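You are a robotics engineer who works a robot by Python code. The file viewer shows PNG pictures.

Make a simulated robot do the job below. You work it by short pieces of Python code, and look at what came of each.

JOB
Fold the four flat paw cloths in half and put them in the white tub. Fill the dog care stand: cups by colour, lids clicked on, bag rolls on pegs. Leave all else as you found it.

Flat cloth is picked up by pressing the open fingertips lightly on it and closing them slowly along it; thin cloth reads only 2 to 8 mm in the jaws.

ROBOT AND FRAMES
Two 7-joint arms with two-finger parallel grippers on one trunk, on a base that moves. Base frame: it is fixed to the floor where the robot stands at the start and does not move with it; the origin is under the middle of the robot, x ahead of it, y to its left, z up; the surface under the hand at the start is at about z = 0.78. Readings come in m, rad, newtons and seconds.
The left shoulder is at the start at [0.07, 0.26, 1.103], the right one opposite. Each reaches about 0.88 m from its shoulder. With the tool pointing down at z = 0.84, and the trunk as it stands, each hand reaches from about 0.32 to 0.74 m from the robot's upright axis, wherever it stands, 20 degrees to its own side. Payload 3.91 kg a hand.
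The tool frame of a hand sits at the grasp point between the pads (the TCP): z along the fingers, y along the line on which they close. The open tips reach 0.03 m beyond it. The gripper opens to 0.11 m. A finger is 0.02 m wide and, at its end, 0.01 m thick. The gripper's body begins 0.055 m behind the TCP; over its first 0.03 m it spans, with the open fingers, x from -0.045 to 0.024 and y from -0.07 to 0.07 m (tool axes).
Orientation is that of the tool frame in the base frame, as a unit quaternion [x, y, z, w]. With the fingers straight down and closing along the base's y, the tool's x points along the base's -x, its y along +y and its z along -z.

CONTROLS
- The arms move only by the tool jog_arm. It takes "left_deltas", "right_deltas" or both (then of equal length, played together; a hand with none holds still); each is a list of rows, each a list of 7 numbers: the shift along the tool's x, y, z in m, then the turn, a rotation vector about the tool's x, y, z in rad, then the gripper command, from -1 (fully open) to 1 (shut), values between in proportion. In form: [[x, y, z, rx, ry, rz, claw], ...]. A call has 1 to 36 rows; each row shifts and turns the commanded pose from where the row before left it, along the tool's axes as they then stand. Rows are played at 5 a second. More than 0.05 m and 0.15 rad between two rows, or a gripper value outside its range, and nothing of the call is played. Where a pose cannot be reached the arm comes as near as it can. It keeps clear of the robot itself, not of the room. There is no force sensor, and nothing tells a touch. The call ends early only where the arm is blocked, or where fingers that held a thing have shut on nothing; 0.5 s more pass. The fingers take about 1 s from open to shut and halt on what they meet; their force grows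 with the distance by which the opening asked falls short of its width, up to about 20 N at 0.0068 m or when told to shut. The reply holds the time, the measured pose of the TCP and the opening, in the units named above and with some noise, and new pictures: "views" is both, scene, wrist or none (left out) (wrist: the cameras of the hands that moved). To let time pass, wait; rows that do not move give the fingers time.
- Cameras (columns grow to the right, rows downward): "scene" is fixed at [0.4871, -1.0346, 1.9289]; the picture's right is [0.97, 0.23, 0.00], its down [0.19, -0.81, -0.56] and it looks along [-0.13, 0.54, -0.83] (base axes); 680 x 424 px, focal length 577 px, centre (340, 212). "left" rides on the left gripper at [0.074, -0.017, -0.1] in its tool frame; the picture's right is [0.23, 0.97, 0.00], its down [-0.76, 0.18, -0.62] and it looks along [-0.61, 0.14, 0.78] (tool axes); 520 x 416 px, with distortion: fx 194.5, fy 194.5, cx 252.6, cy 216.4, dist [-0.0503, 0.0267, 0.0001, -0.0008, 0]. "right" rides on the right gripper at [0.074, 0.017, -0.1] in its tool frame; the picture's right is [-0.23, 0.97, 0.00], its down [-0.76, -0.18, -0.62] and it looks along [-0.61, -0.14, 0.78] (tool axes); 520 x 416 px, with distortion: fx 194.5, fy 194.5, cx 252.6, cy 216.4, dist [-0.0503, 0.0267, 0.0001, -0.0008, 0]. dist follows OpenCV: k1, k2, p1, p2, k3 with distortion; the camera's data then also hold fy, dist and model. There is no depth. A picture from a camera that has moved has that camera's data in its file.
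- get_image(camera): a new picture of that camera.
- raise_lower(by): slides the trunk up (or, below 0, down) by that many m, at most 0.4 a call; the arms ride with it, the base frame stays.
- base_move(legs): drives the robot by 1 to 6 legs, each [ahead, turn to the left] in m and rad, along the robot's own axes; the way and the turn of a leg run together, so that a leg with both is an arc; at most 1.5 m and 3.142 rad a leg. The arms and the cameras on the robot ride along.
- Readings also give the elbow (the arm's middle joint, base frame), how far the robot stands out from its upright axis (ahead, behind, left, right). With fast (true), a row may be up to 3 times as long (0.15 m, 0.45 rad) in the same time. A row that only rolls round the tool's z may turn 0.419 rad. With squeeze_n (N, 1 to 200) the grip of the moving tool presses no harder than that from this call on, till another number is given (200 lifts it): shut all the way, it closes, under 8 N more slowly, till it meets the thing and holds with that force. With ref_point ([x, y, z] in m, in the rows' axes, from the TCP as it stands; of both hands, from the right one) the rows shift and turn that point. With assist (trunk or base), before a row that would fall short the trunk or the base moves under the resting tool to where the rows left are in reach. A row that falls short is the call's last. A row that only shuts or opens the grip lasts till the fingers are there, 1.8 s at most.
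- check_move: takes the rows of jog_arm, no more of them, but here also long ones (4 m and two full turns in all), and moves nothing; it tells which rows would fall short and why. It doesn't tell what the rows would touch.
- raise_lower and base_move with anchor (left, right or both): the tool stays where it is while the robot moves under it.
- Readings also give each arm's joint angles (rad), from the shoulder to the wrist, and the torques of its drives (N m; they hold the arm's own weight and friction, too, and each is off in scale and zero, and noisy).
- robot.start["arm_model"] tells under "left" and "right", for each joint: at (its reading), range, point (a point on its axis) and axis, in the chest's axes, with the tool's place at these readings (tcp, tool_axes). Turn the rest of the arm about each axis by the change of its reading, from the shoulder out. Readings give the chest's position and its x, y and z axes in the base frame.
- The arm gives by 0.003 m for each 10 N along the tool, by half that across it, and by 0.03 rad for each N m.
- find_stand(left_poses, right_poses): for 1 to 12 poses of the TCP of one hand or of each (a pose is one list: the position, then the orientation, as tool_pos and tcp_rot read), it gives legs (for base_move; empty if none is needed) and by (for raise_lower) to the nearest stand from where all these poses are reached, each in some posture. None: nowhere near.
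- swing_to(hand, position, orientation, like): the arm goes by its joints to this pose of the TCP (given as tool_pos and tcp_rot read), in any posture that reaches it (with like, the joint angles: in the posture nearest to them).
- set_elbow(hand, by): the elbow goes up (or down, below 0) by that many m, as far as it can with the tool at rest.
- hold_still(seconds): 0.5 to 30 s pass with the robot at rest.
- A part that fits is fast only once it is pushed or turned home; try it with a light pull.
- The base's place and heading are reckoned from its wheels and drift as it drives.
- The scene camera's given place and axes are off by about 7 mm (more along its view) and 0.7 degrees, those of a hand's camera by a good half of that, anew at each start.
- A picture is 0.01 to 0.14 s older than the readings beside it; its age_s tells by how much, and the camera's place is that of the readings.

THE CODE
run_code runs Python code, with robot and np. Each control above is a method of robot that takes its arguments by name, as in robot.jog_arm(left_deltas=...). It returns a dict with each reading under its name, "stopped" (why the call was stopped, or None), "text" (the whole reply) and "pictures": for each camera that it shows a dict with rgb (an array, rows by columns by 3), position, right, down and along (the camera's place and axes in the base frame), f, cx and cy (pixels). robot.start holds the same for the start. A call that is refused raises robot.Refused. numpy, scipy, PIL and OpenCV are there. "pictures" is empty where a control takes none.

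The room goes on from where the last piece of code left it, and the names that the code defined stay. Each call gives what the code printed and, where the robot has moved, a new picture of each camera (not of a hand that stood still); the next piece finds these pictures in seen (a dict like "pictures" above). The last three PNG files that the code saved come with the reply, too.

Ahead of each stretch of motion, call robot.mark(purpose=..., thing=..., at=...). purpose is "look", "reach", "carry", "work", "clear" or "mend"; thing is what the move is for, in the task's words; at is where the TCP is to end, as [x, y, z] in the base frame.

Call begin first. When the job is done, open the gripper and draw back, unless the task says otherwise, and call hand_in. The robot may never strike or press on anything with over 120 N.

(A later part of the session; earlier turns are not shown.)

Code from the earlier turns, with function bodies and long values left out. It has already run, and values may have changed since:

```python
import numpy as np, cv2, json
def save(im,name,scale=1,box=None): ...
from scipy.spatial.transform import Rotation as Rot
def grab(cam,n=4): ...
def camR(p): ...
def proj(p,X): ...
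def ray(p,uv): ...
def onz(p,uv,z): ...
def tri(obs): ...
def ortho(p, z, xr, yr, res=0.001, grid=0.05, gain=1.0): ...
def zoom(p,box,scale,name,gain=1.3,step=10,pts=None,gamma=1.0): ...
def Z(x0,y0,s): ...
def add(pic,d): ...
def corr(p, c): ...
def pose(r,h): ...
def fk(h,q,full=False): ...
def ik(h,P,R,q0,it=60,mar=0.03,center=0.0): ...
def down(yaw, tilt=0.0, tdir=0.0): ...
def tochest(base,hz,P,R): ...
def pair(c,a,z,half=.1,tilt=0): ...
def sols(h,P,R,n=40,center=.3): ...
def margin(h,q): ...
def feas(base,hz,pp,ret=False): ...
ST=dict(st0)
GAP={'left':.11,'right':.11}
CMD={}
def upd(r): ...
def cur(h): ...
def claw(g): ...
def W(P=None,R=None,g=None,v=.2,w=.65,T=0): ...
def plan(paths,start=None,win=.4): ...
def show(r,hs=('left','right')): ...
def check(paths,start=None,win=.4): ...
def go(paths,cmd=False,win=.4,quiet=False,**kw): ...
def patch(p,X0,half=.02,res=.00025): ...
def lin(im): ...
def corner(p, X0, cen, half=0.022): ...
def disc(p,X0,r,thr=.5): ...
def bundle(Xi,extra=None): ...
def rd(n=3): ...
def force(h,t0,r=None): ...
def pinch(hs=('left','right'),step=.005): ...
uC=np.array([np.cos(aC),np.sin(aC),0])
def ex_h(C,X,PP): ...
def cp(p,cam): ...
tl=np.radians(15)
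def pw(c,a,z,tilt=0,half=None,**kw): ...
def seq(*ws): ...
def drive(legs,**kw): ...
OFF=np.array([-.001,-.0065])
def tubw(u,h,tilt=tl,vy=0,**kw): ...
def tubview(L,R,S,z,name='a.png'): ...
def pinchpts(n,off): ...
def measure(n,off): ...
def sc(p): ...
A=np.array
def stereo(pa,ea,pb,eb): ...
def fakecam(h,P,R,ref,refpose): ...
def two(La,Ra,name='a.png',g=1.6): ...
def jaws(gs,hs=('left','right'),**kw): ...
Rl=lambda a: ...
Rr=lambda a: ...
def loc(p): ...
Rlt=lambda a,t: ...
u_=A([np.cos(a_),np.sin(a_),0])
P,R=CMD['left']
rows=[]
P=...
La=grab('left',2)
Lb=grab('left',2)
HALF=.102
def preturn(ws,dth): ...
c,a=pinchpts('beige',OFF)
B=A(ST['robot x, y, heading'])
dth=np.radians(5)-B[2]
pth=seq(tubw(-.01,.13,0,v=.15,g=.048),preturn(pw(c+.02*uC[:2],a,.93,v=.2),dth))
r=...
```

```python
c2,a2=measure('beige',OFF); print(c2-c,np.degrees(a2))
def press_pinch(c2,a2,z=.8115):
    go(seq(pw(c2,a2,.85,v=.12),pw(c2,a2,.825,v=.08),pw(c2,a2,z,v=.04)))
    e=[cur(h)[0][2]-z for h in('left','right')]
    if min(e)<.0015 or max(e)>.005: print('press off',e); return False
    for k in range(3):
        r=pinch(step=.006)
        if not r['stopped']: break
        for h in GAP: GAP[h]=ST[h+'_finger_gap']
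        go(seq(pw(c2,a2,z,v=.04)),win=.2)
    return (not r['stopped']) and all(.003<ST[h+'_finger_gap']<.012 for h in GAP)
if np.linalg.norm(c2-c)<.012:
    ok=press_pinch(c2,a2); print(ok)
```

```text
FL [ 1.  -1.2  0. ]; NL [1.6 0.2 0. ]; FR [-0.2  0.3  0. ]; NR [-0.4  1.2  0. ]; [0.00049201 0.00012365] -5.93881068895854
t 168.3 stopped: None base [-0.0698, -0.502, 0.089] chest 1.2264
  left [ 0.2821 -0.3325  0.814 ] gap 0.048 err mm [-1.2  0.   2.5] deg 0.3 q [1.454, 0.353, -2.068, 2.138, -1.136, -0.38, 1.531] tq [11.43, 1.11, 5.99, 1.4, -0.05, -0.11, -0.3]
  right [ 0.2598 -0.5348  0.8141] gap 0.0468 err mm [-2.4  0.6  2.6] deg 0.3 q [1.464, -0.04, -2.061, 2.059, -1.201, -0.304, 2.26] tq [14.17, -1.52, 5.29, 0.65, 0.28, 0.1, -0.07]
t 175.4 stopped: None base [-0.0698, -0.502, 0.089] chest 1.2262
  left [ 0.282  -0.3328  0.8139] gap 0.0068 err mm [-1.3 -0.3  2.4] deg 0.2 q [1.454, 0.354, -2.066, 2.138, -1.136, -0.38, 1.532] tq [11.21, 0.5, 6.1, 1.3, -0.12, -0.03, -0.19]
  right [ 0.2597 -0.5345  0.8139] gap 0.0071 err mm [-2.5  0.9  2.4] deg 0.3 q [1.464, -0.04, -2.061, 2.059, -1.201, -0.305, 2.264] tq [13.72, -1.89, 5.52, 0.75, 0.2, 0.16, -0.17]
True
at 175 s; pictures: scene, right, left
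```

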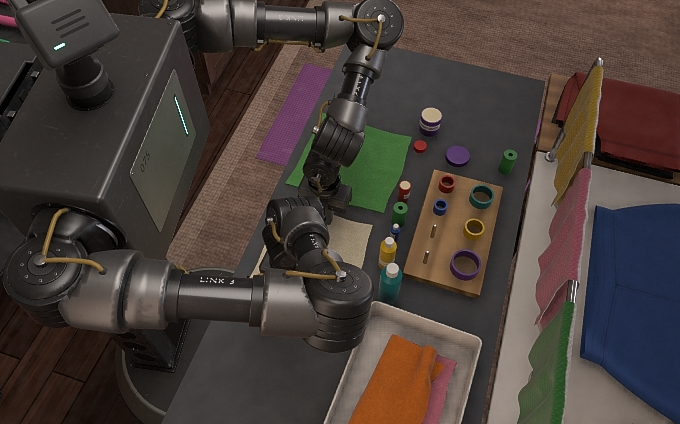

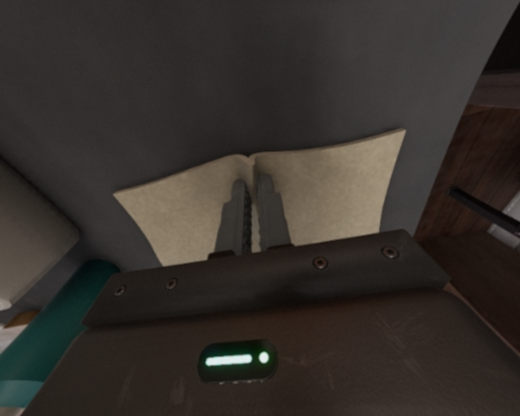

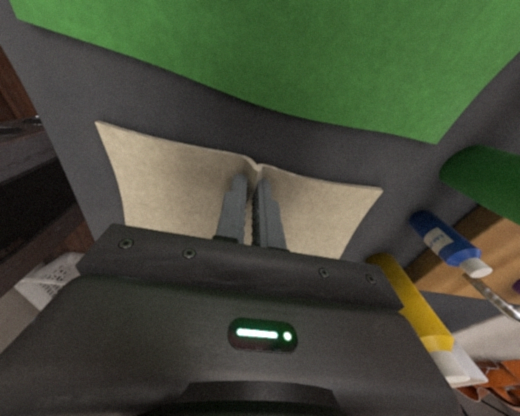

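```python
cc=(cur('left')[0][:2]+cur('right')[0][:2])/2
pth=seq(pw(cc,a2,.88,v=.1),pw(cc+.015*uC[:2],a2,.95,v=.13),pw(cc+[.045,-.02],a2,1.005,v=.13))
r=check(pth,CMD)
if 'every row' in r['text']:
    robot.mark(purpose='work',thing='beige paw cloth',at=[float(x) for x in pth['left'][-1]['P']])
    go(pth,cmd=True)
    if min(ST[h+'_finger_gap'] for h in GAP)>.003:
        robot.mark(purpose='carry',thing='beige paw cloth',at=[float(x) for x in tubw(-.038,.03)['left']['P']])
        r=drive([[0,np.radians(-18)-ST['robot x, y, heading'][2]]])
        La=grab('left',1);Ra=grab('right',1); two(La,Ra,'a.png',1.4)
        save(ortho(cp(La,'left'),.846,(0.33,0.75),(-0.95,-0.45),res=.0005,gain=1.4),'b.png')
```

```text
11 rows: every row is in reach
t 178.1 stopped: None base [-0.0698, -0.502, 0.089] chest 1.2259
  left [ 0.3241 -0.3523  1.0052] gap 0.0062 err mm [-2.3 -0.1  0.2] deg 0.2 q [1.929, 0.361, -1.892, 2.251, -1.19, 0.136, 1.674] tq [12.39, 0.11, 7.44, -0.91, -0.1, -0.12, -0.24]
  right [ 0.3035 -0.5549  1.0057] gap 0.0062 err mm [-1.8  0.2  0.7] deg 0.3 q [1.96, 0.105, -1.845, 2.244, -1.169, 0.176, 2.311] tq [15.88, 0.65, 6.76, -2.02, 0.2, -0.01, -0.13]
t 180.2 stopped: None base [-0.0665, -0.4979, -0.31] chest 1.2259
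  left [ 0.3509 -0.5162  1.0049] gap 0.0047 err mm [-2.2  0.8  0.2] deg 0.2 q [1.927, 0.363, -1.892, 2.255, -1.19, 0.129, 1.672] tq [12.67, 0.87, 8.1, -0.7, -0.06, -0.06, -0.24]
  right [ 0.2524 -0.6946  1.0053] gap 0.0062 err mm [-1.6  0.9  0.7] deg 0.3 q [1.957, 0.105, -1.845, 2.244, -1.171, 0.175, 2.309] tq [15.56, 0.62, 6.26, -2.19, 0.04, -0.05, -0.06]
at 182 s; pictures: scene, right, left, a.png, b.png
```

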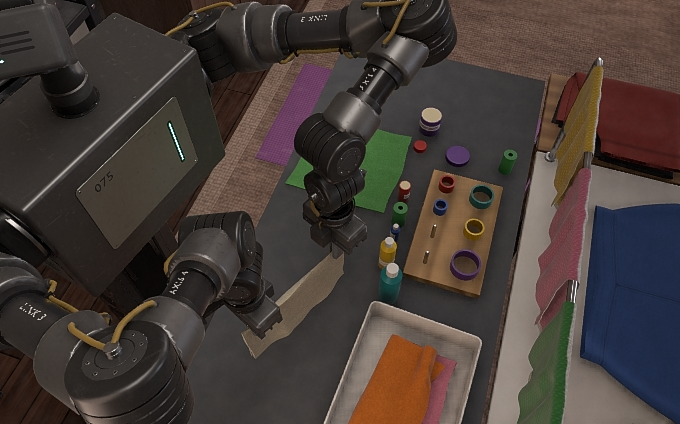

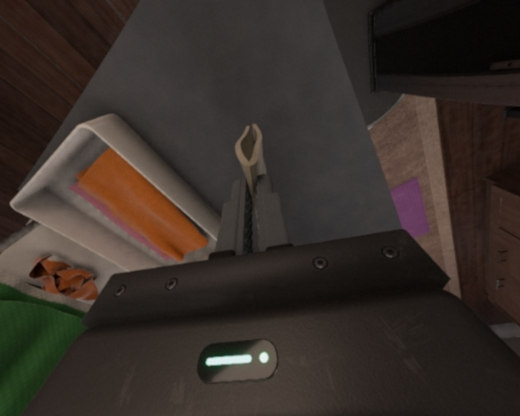

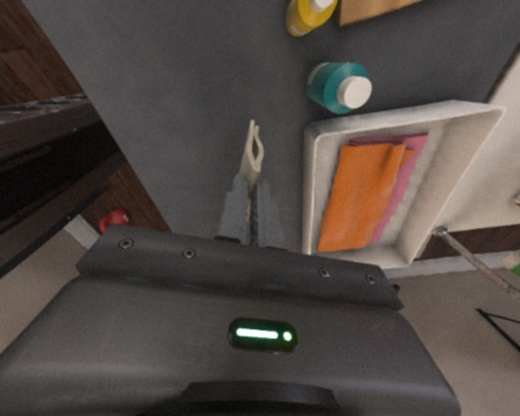

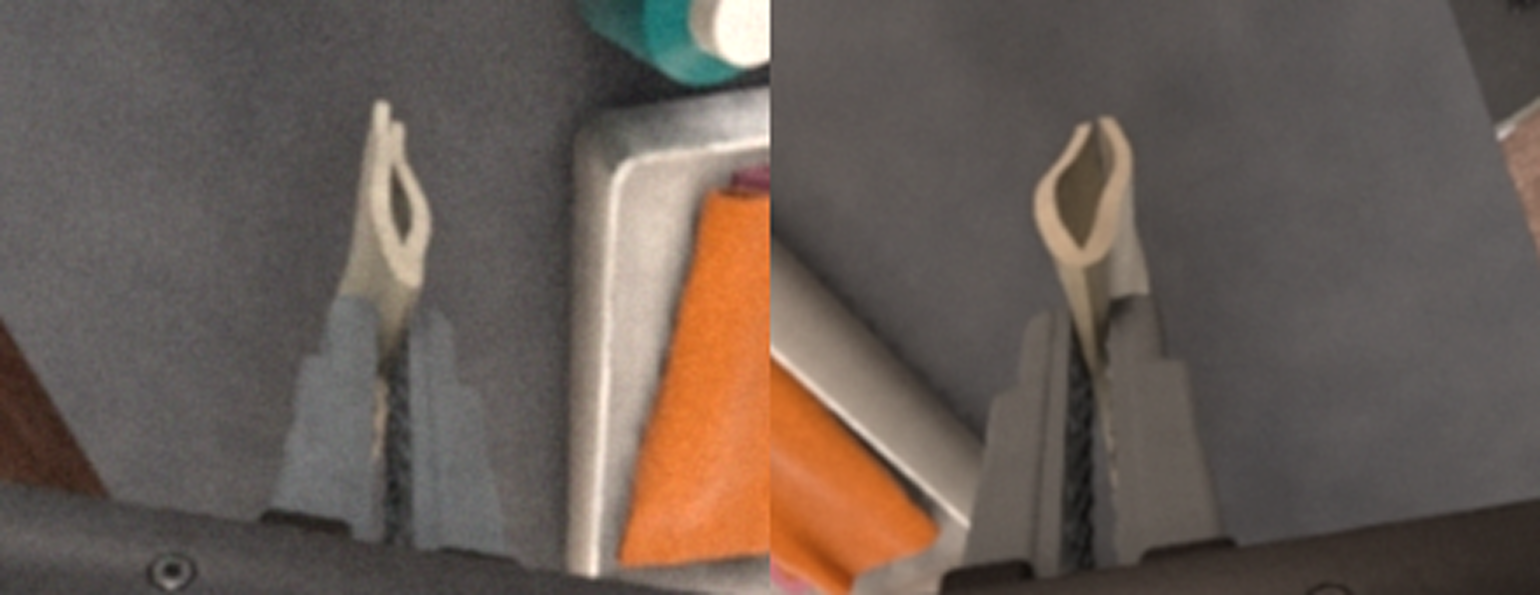

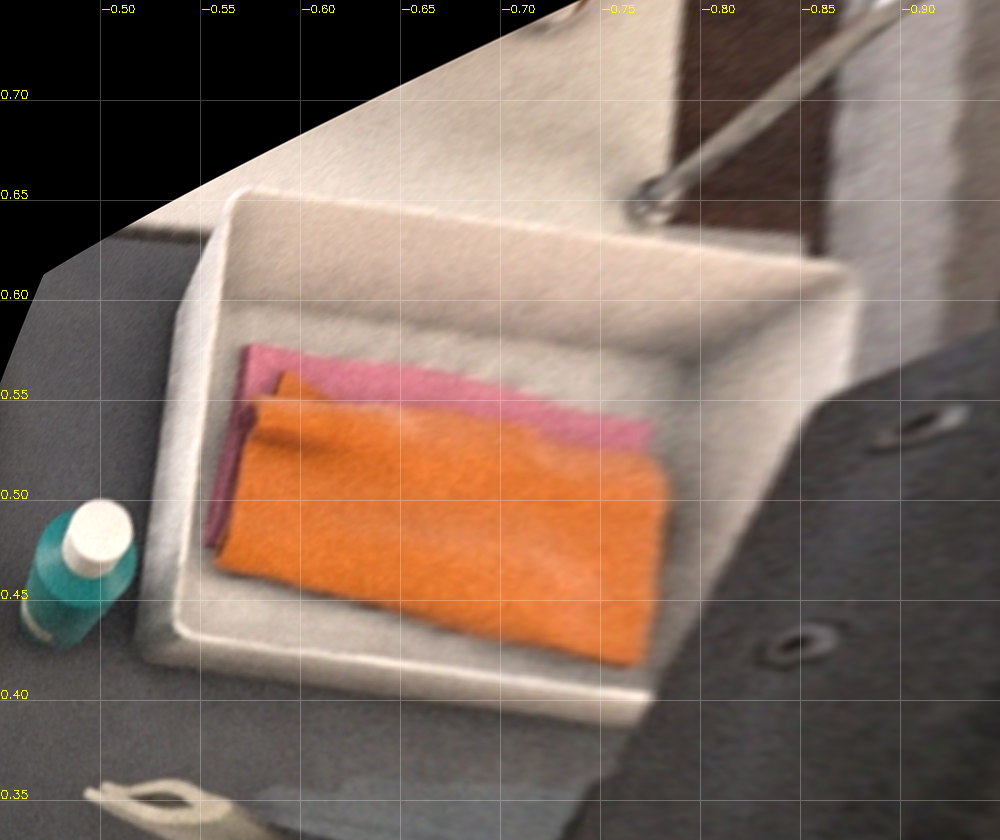

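```python
p1=seq(tubw(-.14,.187,tilt=tl*.4,v=.16),tubw(.055,.182,v=.14),tubw(.088,.138,v=.08),tubw(.078,.116,v=.06),tubw(.045,.097,v=.06),tubw(.02,.078,v=.06))
r=check(p1)
if 'every row' in r['text']:
    go(p1); La=grab('left',1);Ra=grab('right',1); two(La,Ra,'a.png',1.6)
```

```text
25 rows: every row is in reach
t 189.6 stopped: None base [-0.0664, -0.498, -0.31] chest 1.2262
  left [ 0.5457 -0.6103  0.8966] gap 0.0047 err mm [-2.6 -0.1  0.6] deg 0.4 q [1.712, 0.117, -2.149, 1.417, -0.99, -0.035, 1.494] tq [16.74, 1.39, 7.51, -1.66, -0.06, -0.57, -0.19]
  right [ 0.5183 -0.8115  0.8965] gap 0.0062 err mm [-1.6  0.7  0.5] deg 0.2 q [1.686, 0.089, -2.133, 1.241, -0.96, 0.047, 1.033] tq [22.05, -1.47, 6.52, -3.64, 0.46, -0.46, -0.14]
at 190 s; pictures: scene, right, left, a.png
```

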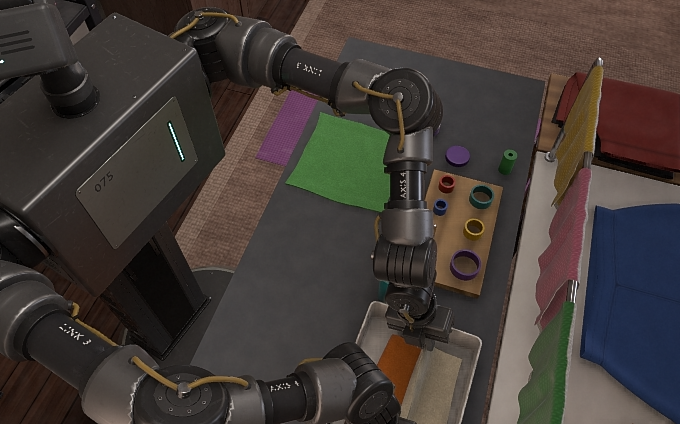

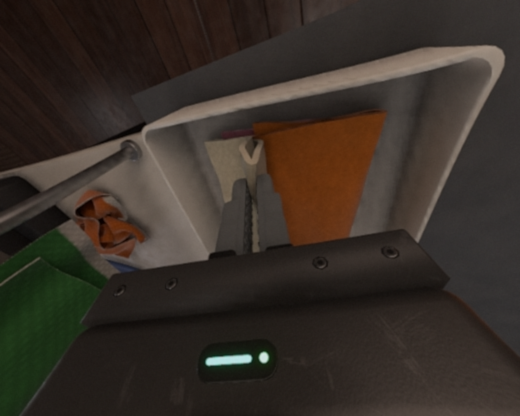

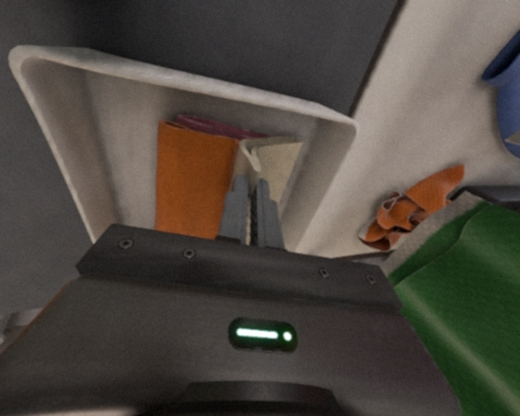

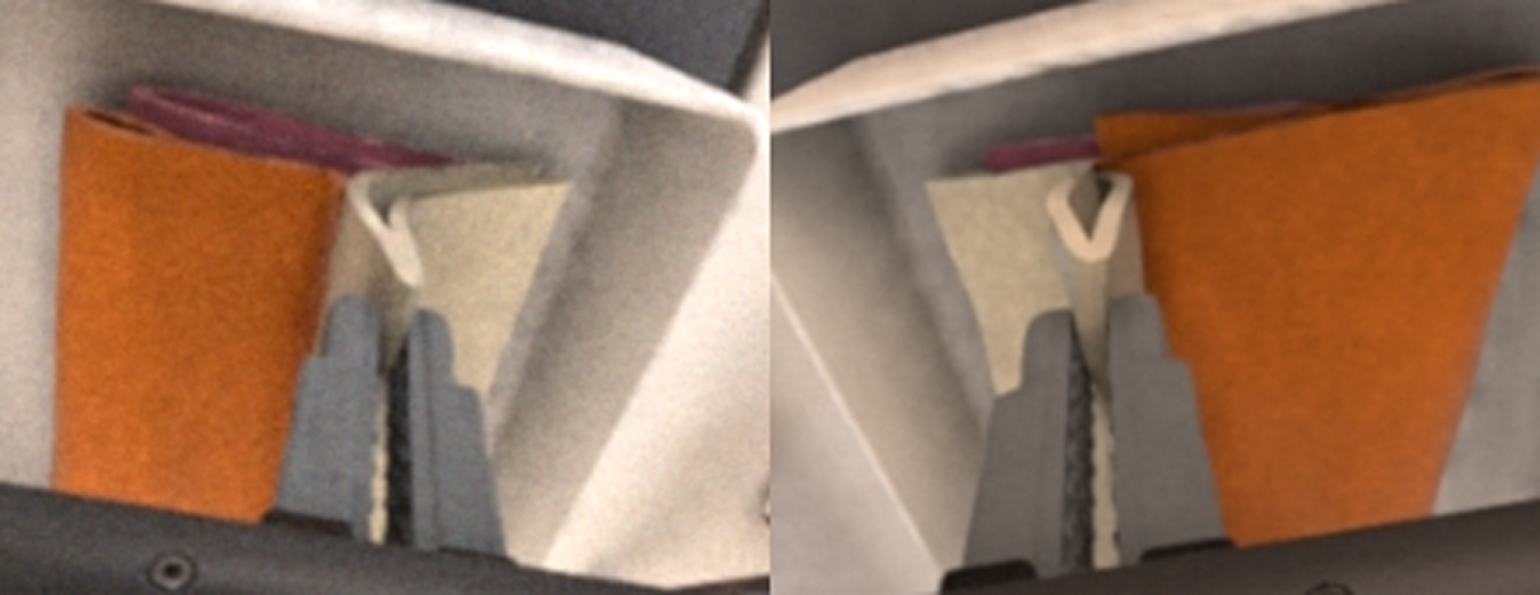

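```python
go(seq(tubw(-.008,.05,v=.06),tubw(-.025,.034,v=.05)),cmd=True)
robot.mark(purpose='clear',thing='beige paw cloth',at=[float(x) for x in tubw(-.07,.14)['left']['P']])
go(seq(tubw(-.033,.036,g=.03,T=.6),tubw(-.05,.06,g=.048,v=.06),tubw(-.075,.15,v=.15)),cmd=True)
S11=grab('scene',2);L11=grab('left',2);R11=grab('right',2); tubview(L11,R11,S11,.812,'b.png')
B=A(ST['robot x, y, heading']); c,a=pinchpts('green',OFF)
for hd_ in(25,30,35,40,45):
    th=np.radians(hd_); ch=B[:2]+Rot.from_euler('z',th).apply([0,-.031,0])[:2]
    print(hd_,[round(float(feas((ch[0],ch[1],th),1.227,pair(c+dx*uC[:2],a,z,HALF))),2) for dx,z in((0,.812),(0,.9),(0,1.0),(0,1.06))])
```

```text
t 191.8 stopped: None base [-0.0664, -0.498, -0.31] chest 1.2262
  left [ 0.5013 -0.6039  0.8528] gap 0.0047 err mm [-2.4  0.   0.8] deg 0.4 q [1.635, 0.119, -2.15, 1.541, -0.984, -0.18, 1.595] tq [15.86, 1.12, 7.58, -1.14, -0.17, -0.25, -0.19]
  right [ 0.4738 -0.8052  0.8522] gap 0.0062 err mm [-1.6  0.7  0.2] deg 0.2 q [1.621, 0.154, -2.128, 1.421, -0.939, -0.117, 1.114] tq [20.76, -0.97, 6.62, -2.71, 0.45, -0.25, -0.09]
t 194.8 stopped: None base [-0.0664, -0.498, -0.31] chest 1.2259
  left [ 0.4511 -0.597   0.9688] gap 0.0471 err mm [-3.1 -0.   0.8] deg 0.4 q [1.873, 0.159, -2.028, 1.868, -1.154, -0.086, 1.857] tq [13.87, 1.25, 8.0, -1.67, -0.12, -0.27, -0.28]
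  right [ 0.4239 -0.7983  0.9681] gap 0.0471 err mm [-1.9  0.7  0.1] deg 0.3 q [1.862, 0.243, -2.032, 1.773, -1.096, -0.051, 1.337] tq [19.66, -1.48, 7.24, -3.13, 0.3, -0.3, -0.1]
25 [0.06, 0.07, 0.09, 0.11]
30 [0.15, 0.16, 0.19, 0.2]
35 [0.25, 0.26, 0.28, 0.3]
40 [0.34, 0.35, 0.31, 0.3]
45 [0.37, 0.29, 0.22, 0.22]
at 195 s; pictures: scene, right, left, b.png
```

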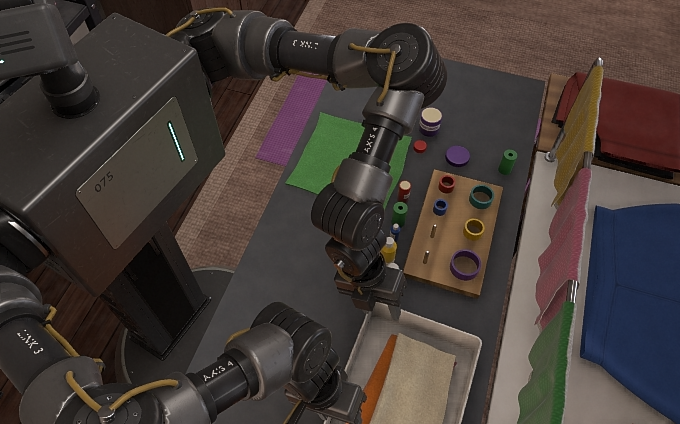

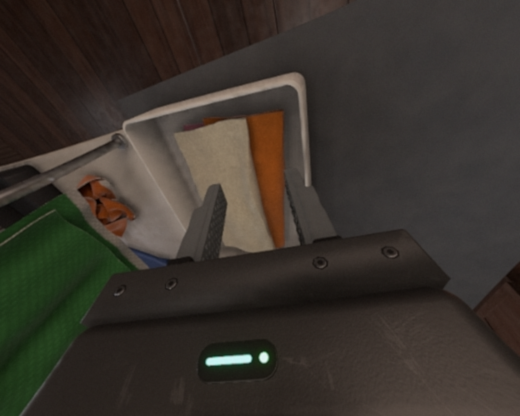

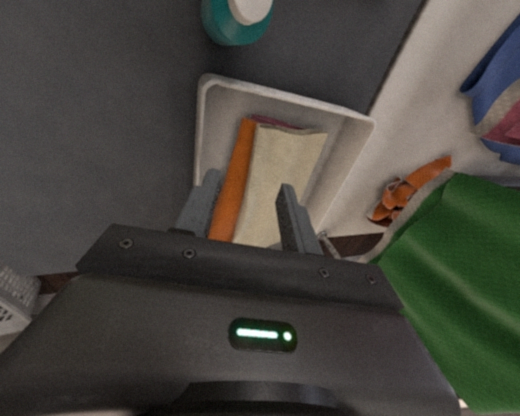

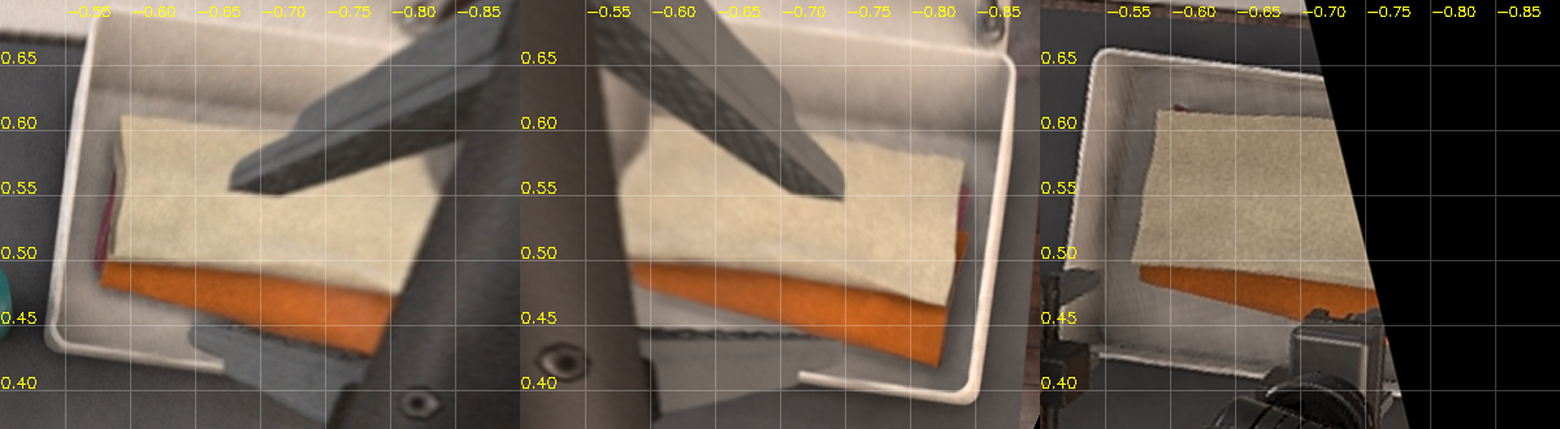

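```python
dth=np.radians(36)-B[2]
pth=seq(preturn(pw(c,a,.975,v=.2),dth)); print({h:pth[h][-1]['P'].round(3) for h in pth})
r=check(pth)
if 'every row' in r['text']:
    robot.mark(purpose='reach',thing='green paw cloth',at=[float(x) for x in pw(c,a,.812)['left']['P']])
    go(pth); r=drive([[0,dth]]); print(ST['chest axes'],ST['chest position'])
    c2,a2=measure('green',OFF); print(c2-c,np.degrees(a2))
```

```text
{'left': array([ 0.519, -0.529,  0.975]), 'right': array([ 0.344, -0.633,  0.975])}
10 rows: every row is in reach
t 197.2 stopped: None base [-0.0664, -0.498, -0.31] chest 1.2266
  left [ 0.5197 -0.5287  0.9745] gap 0.0471 err mm [ 0.3 -0.1 -0.5] deg 0.6 q [1.923, 0.304, -2.206, 1.607, -1.002, 0.323, 0.565] tq [15.15, -0.27, 7.89, -1.99, 0.18, -0.18, -0.15]
  right [ 0.3432 -0.6335  0.974 ] gap 0.0471 err mm [-0.9 -0.4 -1. ] deg 0.2 q [1.838, -0.091, -1.873, 1.777, -1.223, 0.199, 2.58] tq [17.08, 1.23, 7.05, -2.79, 0.35, -0.26, -0.09]
t 200.8 stopped: None base [-0.0659, -0.499, 0.625] chest 1.2268
  left [ 0.3006 -0.0424  0.9751] gap 0.0471 err mm [ 0.3  0.2 -0.5] deg 0.6 q [1.899, 0.213, -2.211, 1.494, -1.021, 0.375, 0.552] tq [15.66, 0.33, 7.47, -2.45, 0.11, -0.18, -0.23]
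  right [ 0.2827 -0.2461  0.9749] gap 0.0471 err mm [-0.2 -1.  -1. ] deg 0.2 q [1.82, -0.014, -1.892, 1.785, -1.201, 0.187, 2.512] tq [18.15, 1.21, 7.42, -3.04, 0.25, -0.23, -0.04]
[[0.8096, 0.5867, 0.0164], [-0.5868, 0.8097, -0.0011], [-0.0139, -0.0088, 0.9999]] [-0.0836, -0.5093, 1.2268]
FL [1.2 1.2 0. ]; NL [2.4 1.6 0. ]; FR [0.2 0.8 0. ]; NR [-0.5  0.7  0. ]; [0.00080639 0.00107151] -5.859119293703637
at 201 s; pictures: scene, right, left
```

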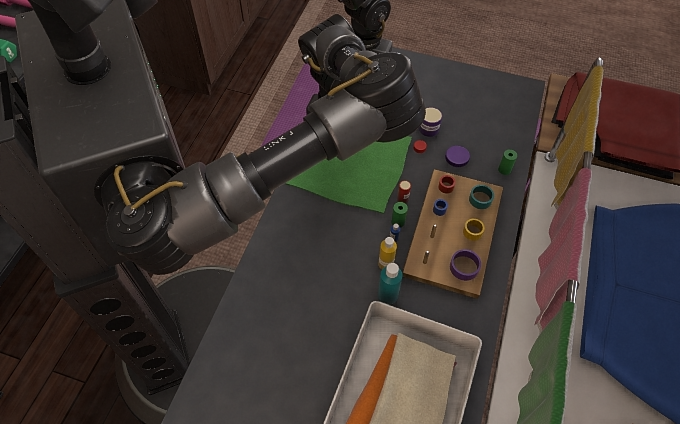

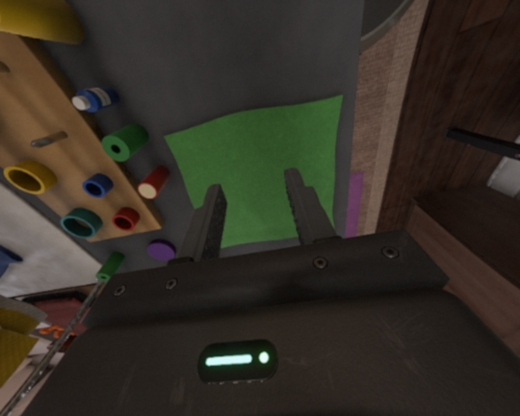

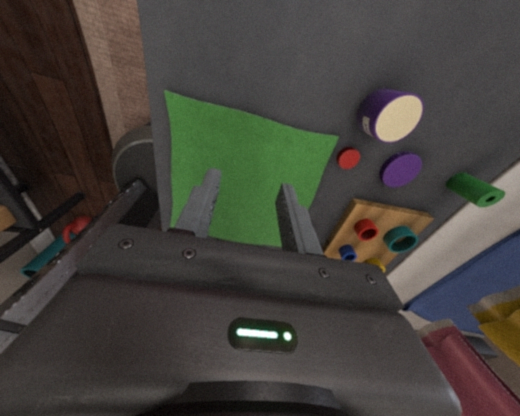

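```python
L12=grab('left');R12=grab('right')
ok=press_pinch(c2,a2); print(ok)
L13=grab('left',2);R13=grab('right',2)
```

```text
t 203.2 stopped: None base [-0.0659, -0.499, 0.625] chest 1.2258
  left [ 0.3073 -0.0427  0.8142] gap 0.0471 err mm [ 1.2 -0.   2.7] deg 0.2 q [1.562, 0.141, -2.25, 1.244, -0.923, 0.208, 0.443] tq [14.28, -0.62, 5.66, -0.99, 0.0, 0.22, -0.32]
  right [ 0.2868 -0.2454  0.814 ] gap 0.0471 err mm [1.5 0.2 2.5] deg 0.1 q [1.515, -0.072, -2.089, 1.567, -1.052, -0.038, 2.367] tq [15.59, -2.13, 5.37, -0.87, 0.49, 0.01, -0.15]
t 211.1 stopped: None base [-0.0659, -0.499, 0.625] chest 1.2256
  left [ 0.307  -0.0432  0.814 ] gap 0.0074 err mm [ 0.9 -0.5  2.5] deg 0.5 q [1.562, 0.148, -2.246, 1.253, -0.918, 0.201, 0.438] tq [14.28, -0.09, 5.64, -1.08, -0.16, 0.21, -0.24]
  right [ 0.2861 -0.2455  0.8139] gap 0.0068 err mm [0.8 0.1 2.4] deg 0.5 q [1.515, -0.068, -2.087, 1.574, -1.051, -0.047, 2.37] tq [15.98, -0.68, 4.98, -1.2, -0.22, -0.24, -0.07]
True
at 211 s; pictures: scene, right, left
```

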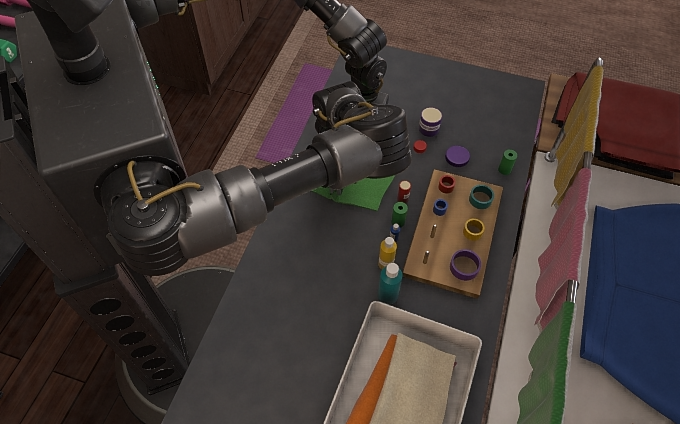

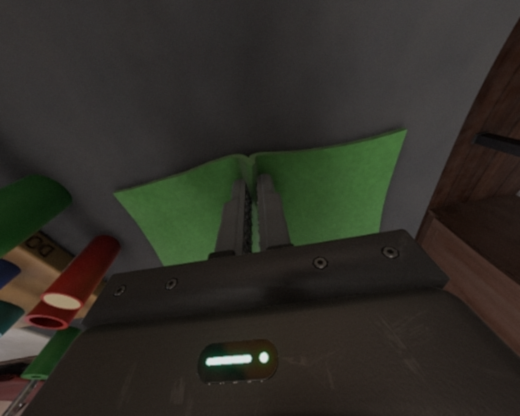

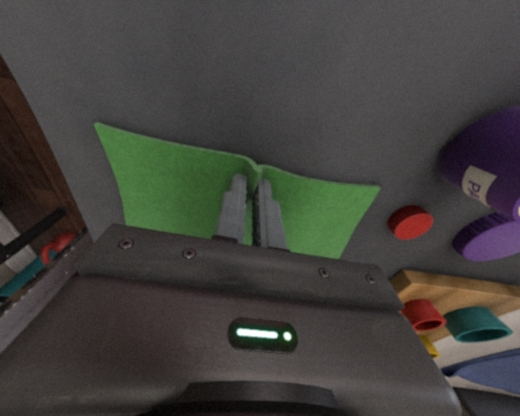

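```python
cc=(cur('left')[0][:2]+cur('right')[0][:2])/2; B=A(ST['robot x, y, heading'])
ce=B[:2]+.385*A([np.cos(B[2]),np.sin(B[2])])
ws=[pw(cc,a2,.88,v=.1),pw(cc,a2,.955,v=.13)]+[pw(cc+(ce-cc)*s,a2+(B[2]-a2)*s,z,v=.14,w=.5) for s,z in((.25,.995),(.5,1.01),(.75,1.012),(1,1.012))]
pth=seq(*ws); r=check(pth,CMD)
if 'every row' in r['text']:
    robot.mark(purpose='work',thing='green paw cloth',at=[float(x) for x in pth['left'][-1]['P']])
    go(pth,cmd=True)
    if min(ST[h+'_finger_gap'] for h in GAP)>.003:
        robot.mark(purpose='carry',thing='green paw cloth',at=[float(x) for x in tubw(-.06,.04)['left']['P']])
        r=drive([[0,np.radians(-18)-ST['robot x, y, heading'][2]]])
        La=grab('left',1);Ra=grab('right',1); two(La,Ra,'a.png',1.4)
        save(ortho(cp(La,'left'),.846,(0.33,0.75),(-0.95,-0.45),res=.0005,gain=1.4),'b.png')
```

```text
16 rows: every row is in reach
t 215.7 stopped: None base [-0.0659, -0.499, 0.625] chest 1.226
  left [ 0.1911 -0.1912  1.0119] gap 0.0065 err mm [ 4.5 -0.2 -0.1] deg 0.2 q [1.93, 0.241, -1.873, 2.166, -1.197, 0.188, 1.901] tq [12.54, 0.77, 7.86, -1.3, -0.11, -0.04, -0.18]
  right [ 0.3089 -0.3571  1.0109] gap 0.0043 err mm [ 2.9 -0.6 -1.1] deg 0.2 q [1.927, 0.262, -1.873, 2.189, -1.201, 0.178, 1.911] tq [16.27, 0.46, 6.94, -2.72, 0.28, -0.18, -0.17]
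t 219.0 stopped: None base [-0.0646, -0.5005, -0.318] chest 1.2258
  left [ 0.334  -0.5306  1.0109] gap 0.0062 err mm [ 2.5 -3.7 -0.1] deg 0.2 q [1.941, 0.312, -1.866, 2.278, -1.189, 0.148, 1.939] tq [12.17, 0.91, 7.82, -1.22, 0.08, 0.0, -0.23]
  right [ 0.2684 -0.7214  1.0107] gap 0.0043 err mm [ 1.2 -2.7 -1.1] deg 0.2 q [1.95, 0.175, -1.841, 2.201, -1.21, 0.195, 2.009] tq [16.61, 0.04, 6.43, -2.61, 0.01, -0.16, -0.04]
at 220 s; pictures: scene, right, left, a.png, b.png
```

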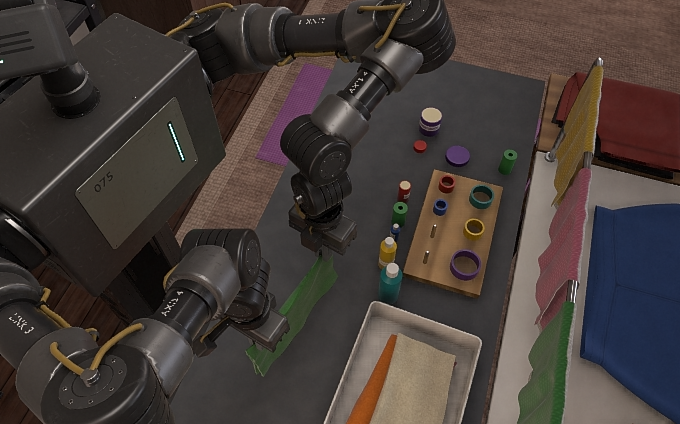

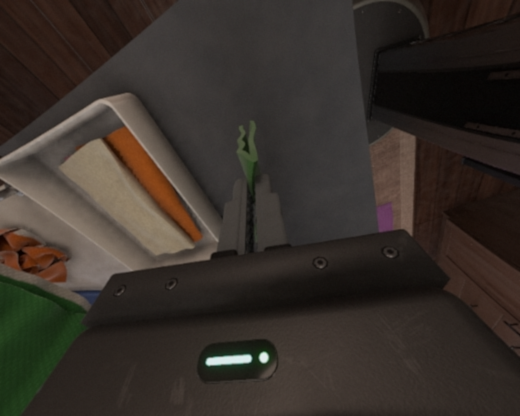

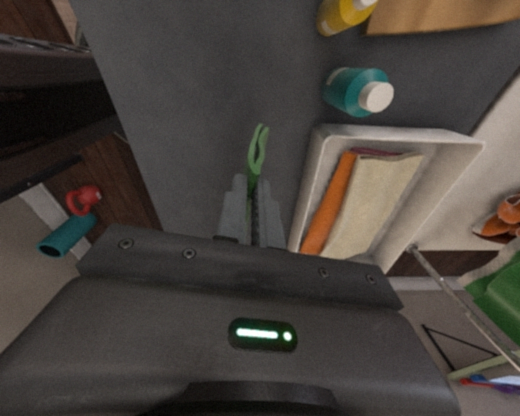

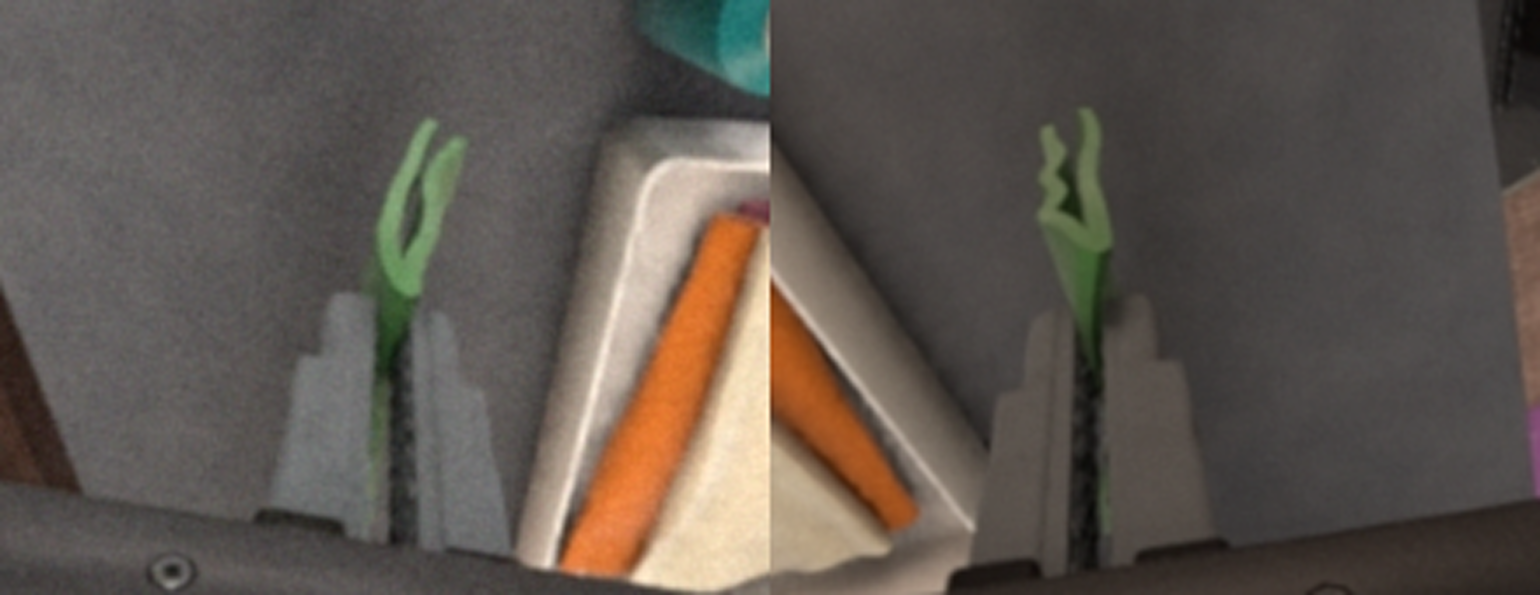

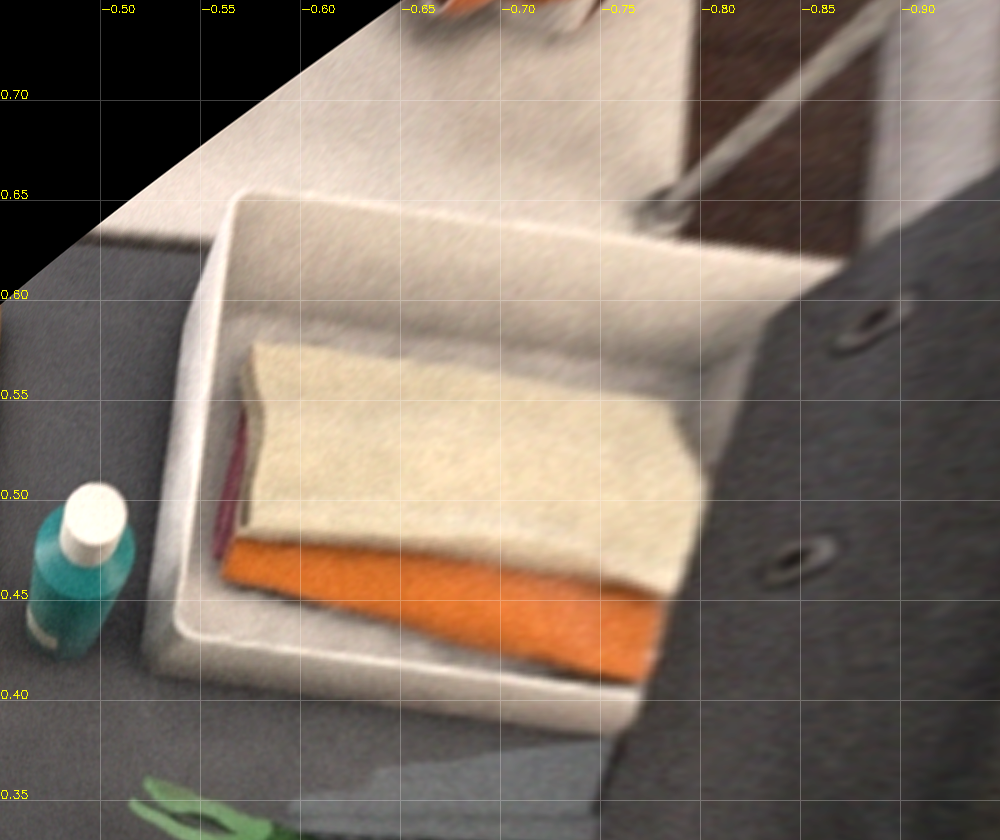

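```python
p1=seq(tubw(-.14,.195,tilt=tl*.4,v=.16),tubw(.03,.195,v=.14),tubw(.062,.158,v=.08),tubw(.052,.136,v=.06),tubw(.018,.117,v=.06),tubw(-.007,.097,v=.06))
r=check(p1)
if 'every row' in r['text']:
    go(p1); La=grab('left',1);Ra=grab('right',1); two(La,Ra,'a.png',1.6)
```

```text
23 rows: every row is in reach
t 228.7 stopped: None base [-0.0645, -0.5005, -0.318] chest 1.2257
  left [ 0.5192 -0.6044  0.9155] gap 0.0062 err mm [-2.4  2.   0.5] deg 0.1 q [1.745, 0.161, -2.094, 1.571, -1.058, -0.086, 1.592] tq [15.85, 1.76, 7.69, -1.45, -0.39, -0.38, -0.21]
  right [ 0.4909 -0.8066  0.9159] gap 0.0043 err mm [-2.3  1.9  0.9] deg 0.3 q [1.717, 0.141, -2.059, 1.396, -1.031, -0.017, 1.096] tq [21.31, 0.07, 6.73, -3.11, 0.2, -0.57, -0.04]
at 229 s; pictures: scene, right, left, a.png
```

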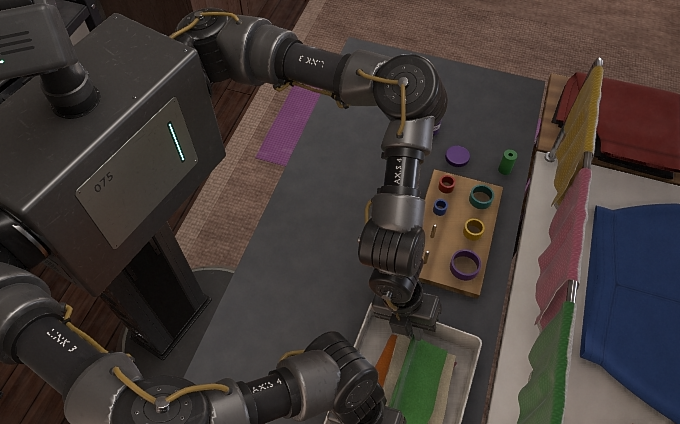

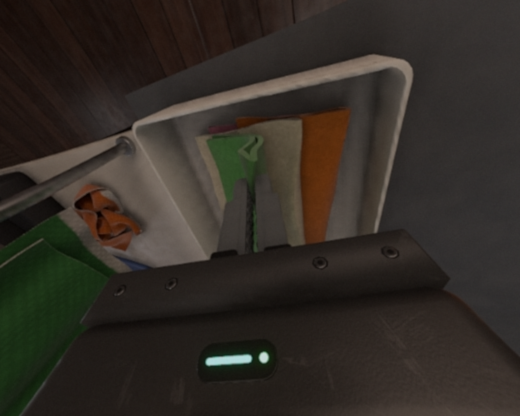

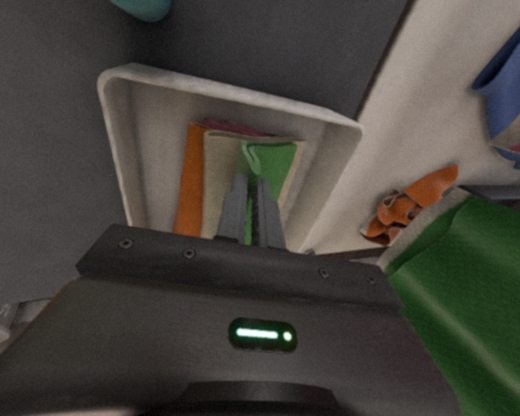

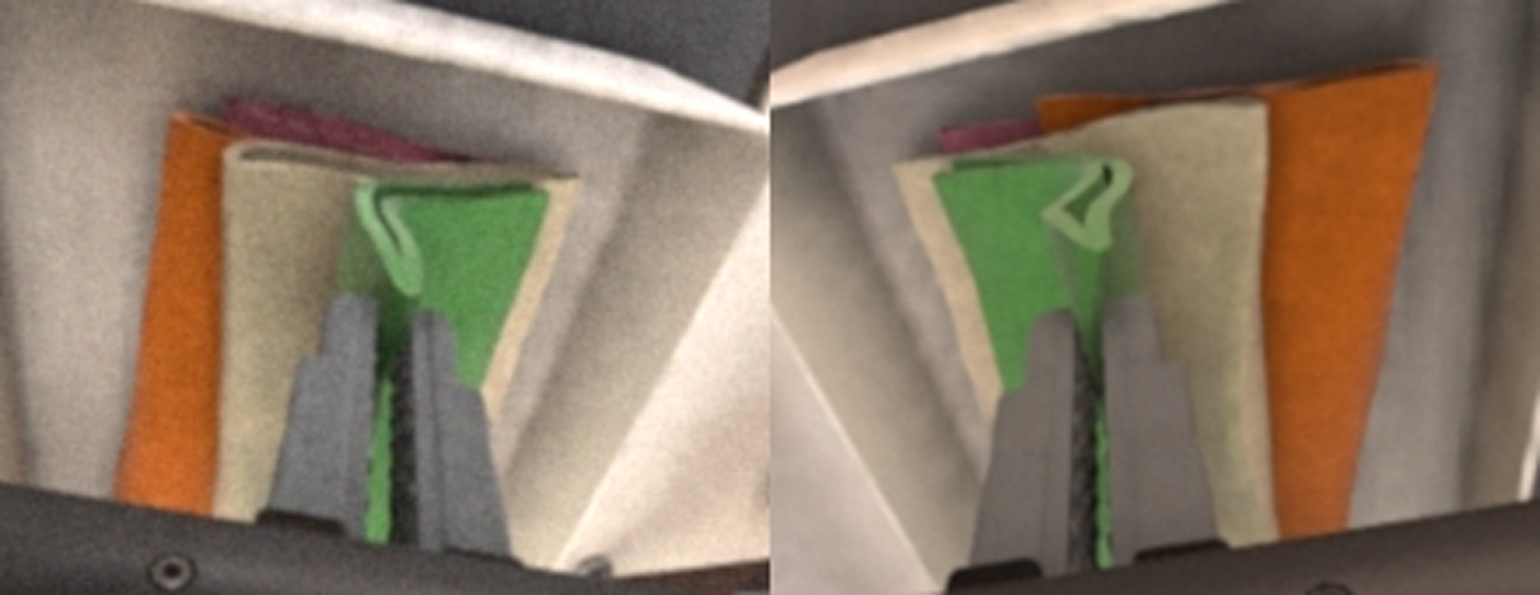

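```python
go(seq(tubw(-.035,.068,v=.06),tubw(-.052,.05,v=.05)),cmd=True)
robot.mark(purpose='clear',thing='green paw cloth',at=[float(x) for x in tubw(-.09,.16)['left']['P']])
go(seq(tubw(-.06,.052,g=.03,T=.6),tubw(-.073,.075,g=.045,v=.06),tubw(-.10,.16,v=.15)),cmd=True)
S14=grab('scene',3);L14=grab('left',3);R14=grab('right',3); tubview(L14,R14,S14,.826,'b.png'); two(L14,R14,'a.png',1.6)
```

```text
t 230.7 stopped: None base [-0.0645, -0.5005, -0.318] chest 1.2271
  left [ 0.4744 -0.5979  0.8682] gap 0.0062 err mm [-2.6  2.3  0.2] deg 0.2 q [1.656, 0.148, -2.11, 1.681, -1.049, -0.23, 1.702] tq [14.83, 1.88, 7.37, -0.4, -0.47, -0.28, -0.29]
  right [ 0.4467 -0.8002  0.869 ] gap 0.0043 err mm [-1.9  2.   1. ] deg 0.2 q [1.648, 0.188, -2.087, 1.562, -0.993, -0.169, 1.189] tq [20.39, -0.2, 6.8, -2.05, 0.1, -0.49, -0.12]
t 233.7 stopped: None base [-0.0645, -0.5005, -0.318] chest 1.2256
  left [ 0.4263 -0.591   0.978 ] gap 0.0437 err mm [-3.2  2.5  0. ] deg 0.1 q [1.885, 0.176, -1.984, 1.977, -1.199, -0.098, 1.951] tq [14.29, 1.85, 8.57, -1.53, -0.33, -0.29, -0.24]
  right [ 0.3994 -0.7943  0.9791] gap 0.044 err mm [-1.7  1.2  1.1] deg 0.4 q [1.881, 0.262, -1.993, 1.881, -1.136, -0.079, 1.415] tq [17.93, -0.7, 7.4, -2.67, 0.38, -0.38, -0.1]
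at 234 s; pictures: scene, right, left, b.png, a.png
```

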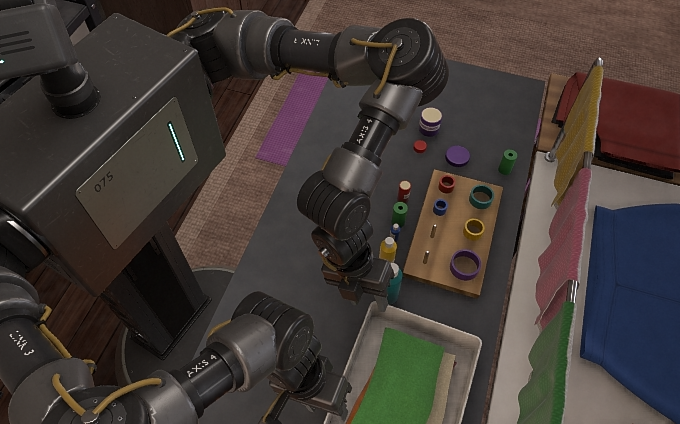

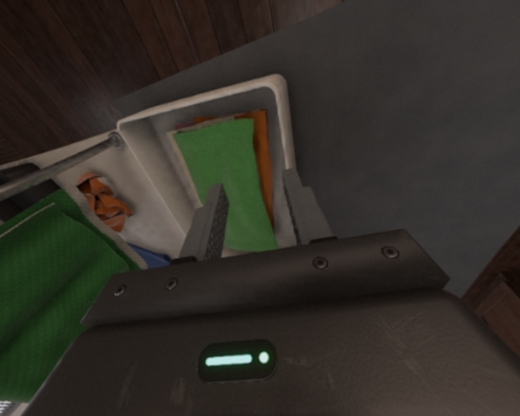

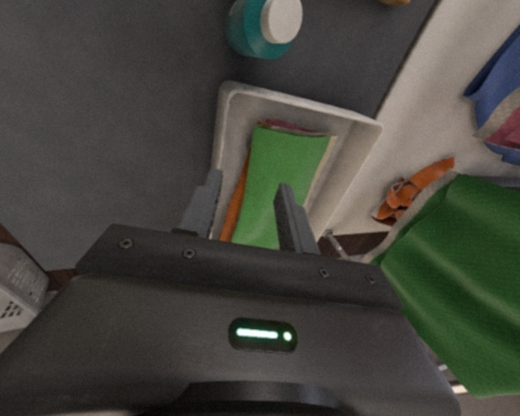

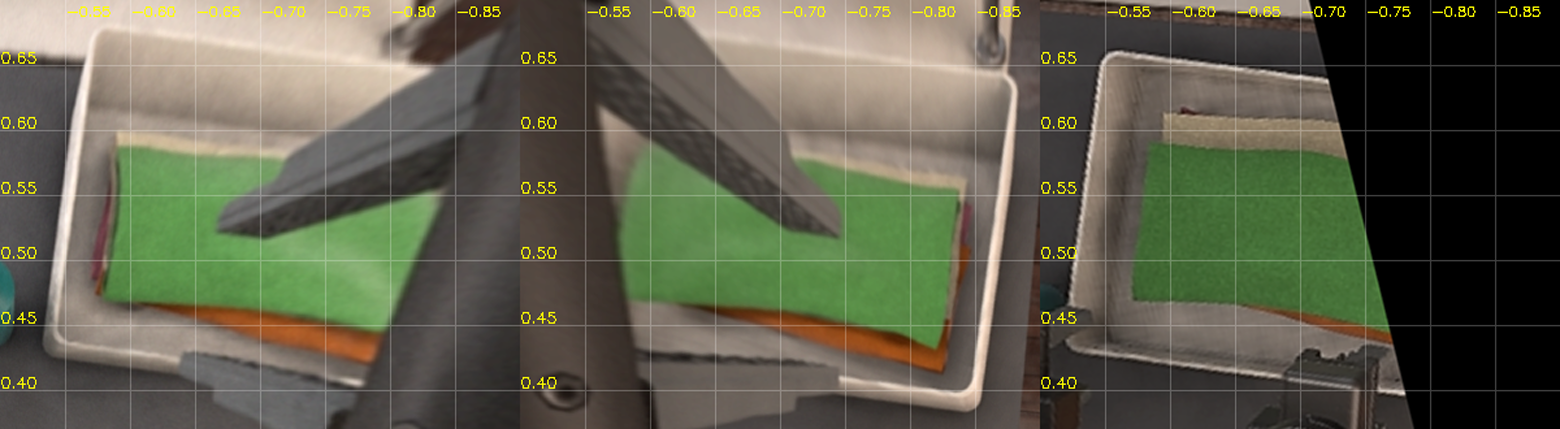

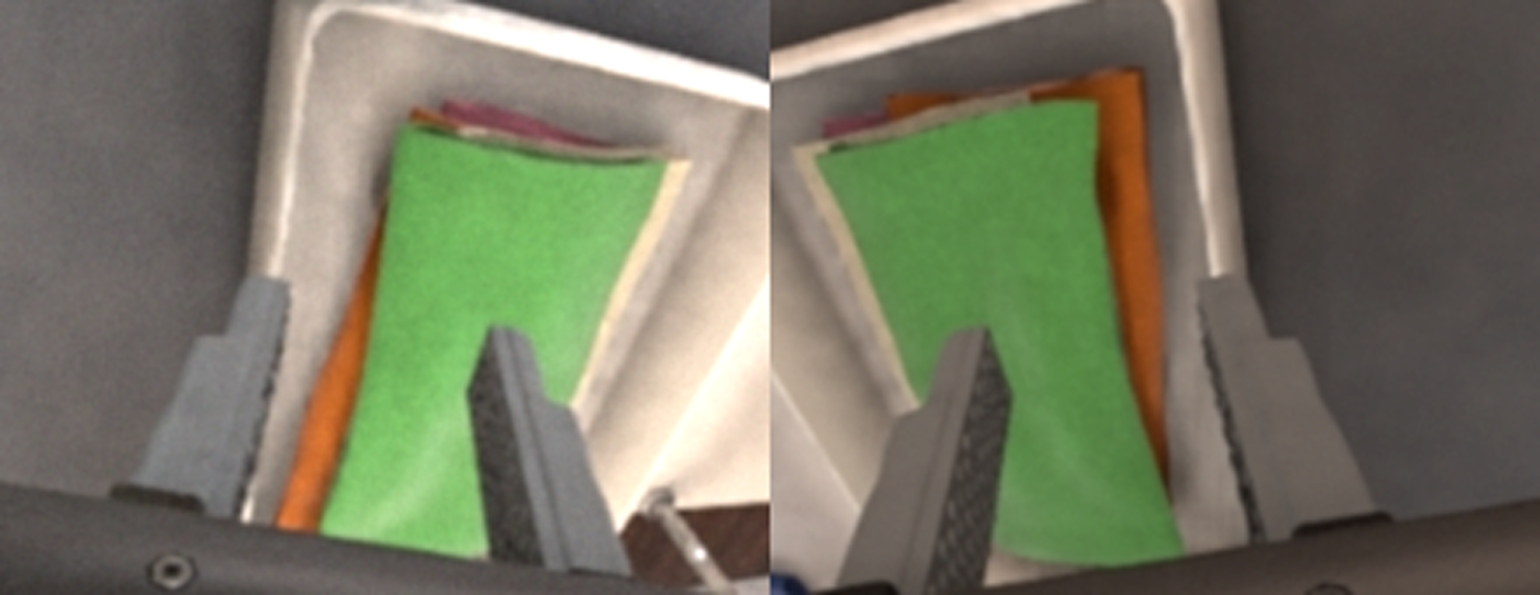

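```python
zoom(L13,(370,90,520,370),4,'a.png',gamma=.75,gain=1.3)
zoom(R12,(0,0,200,290),4,'b.png',gamma=.7,gain=1.3)
zoom(R13,(0,160,140,400),5,'c.png',gamma=.7,gain=1.3)
```

```text
at 234 s; pictures: a.png, b.png, c.png
```

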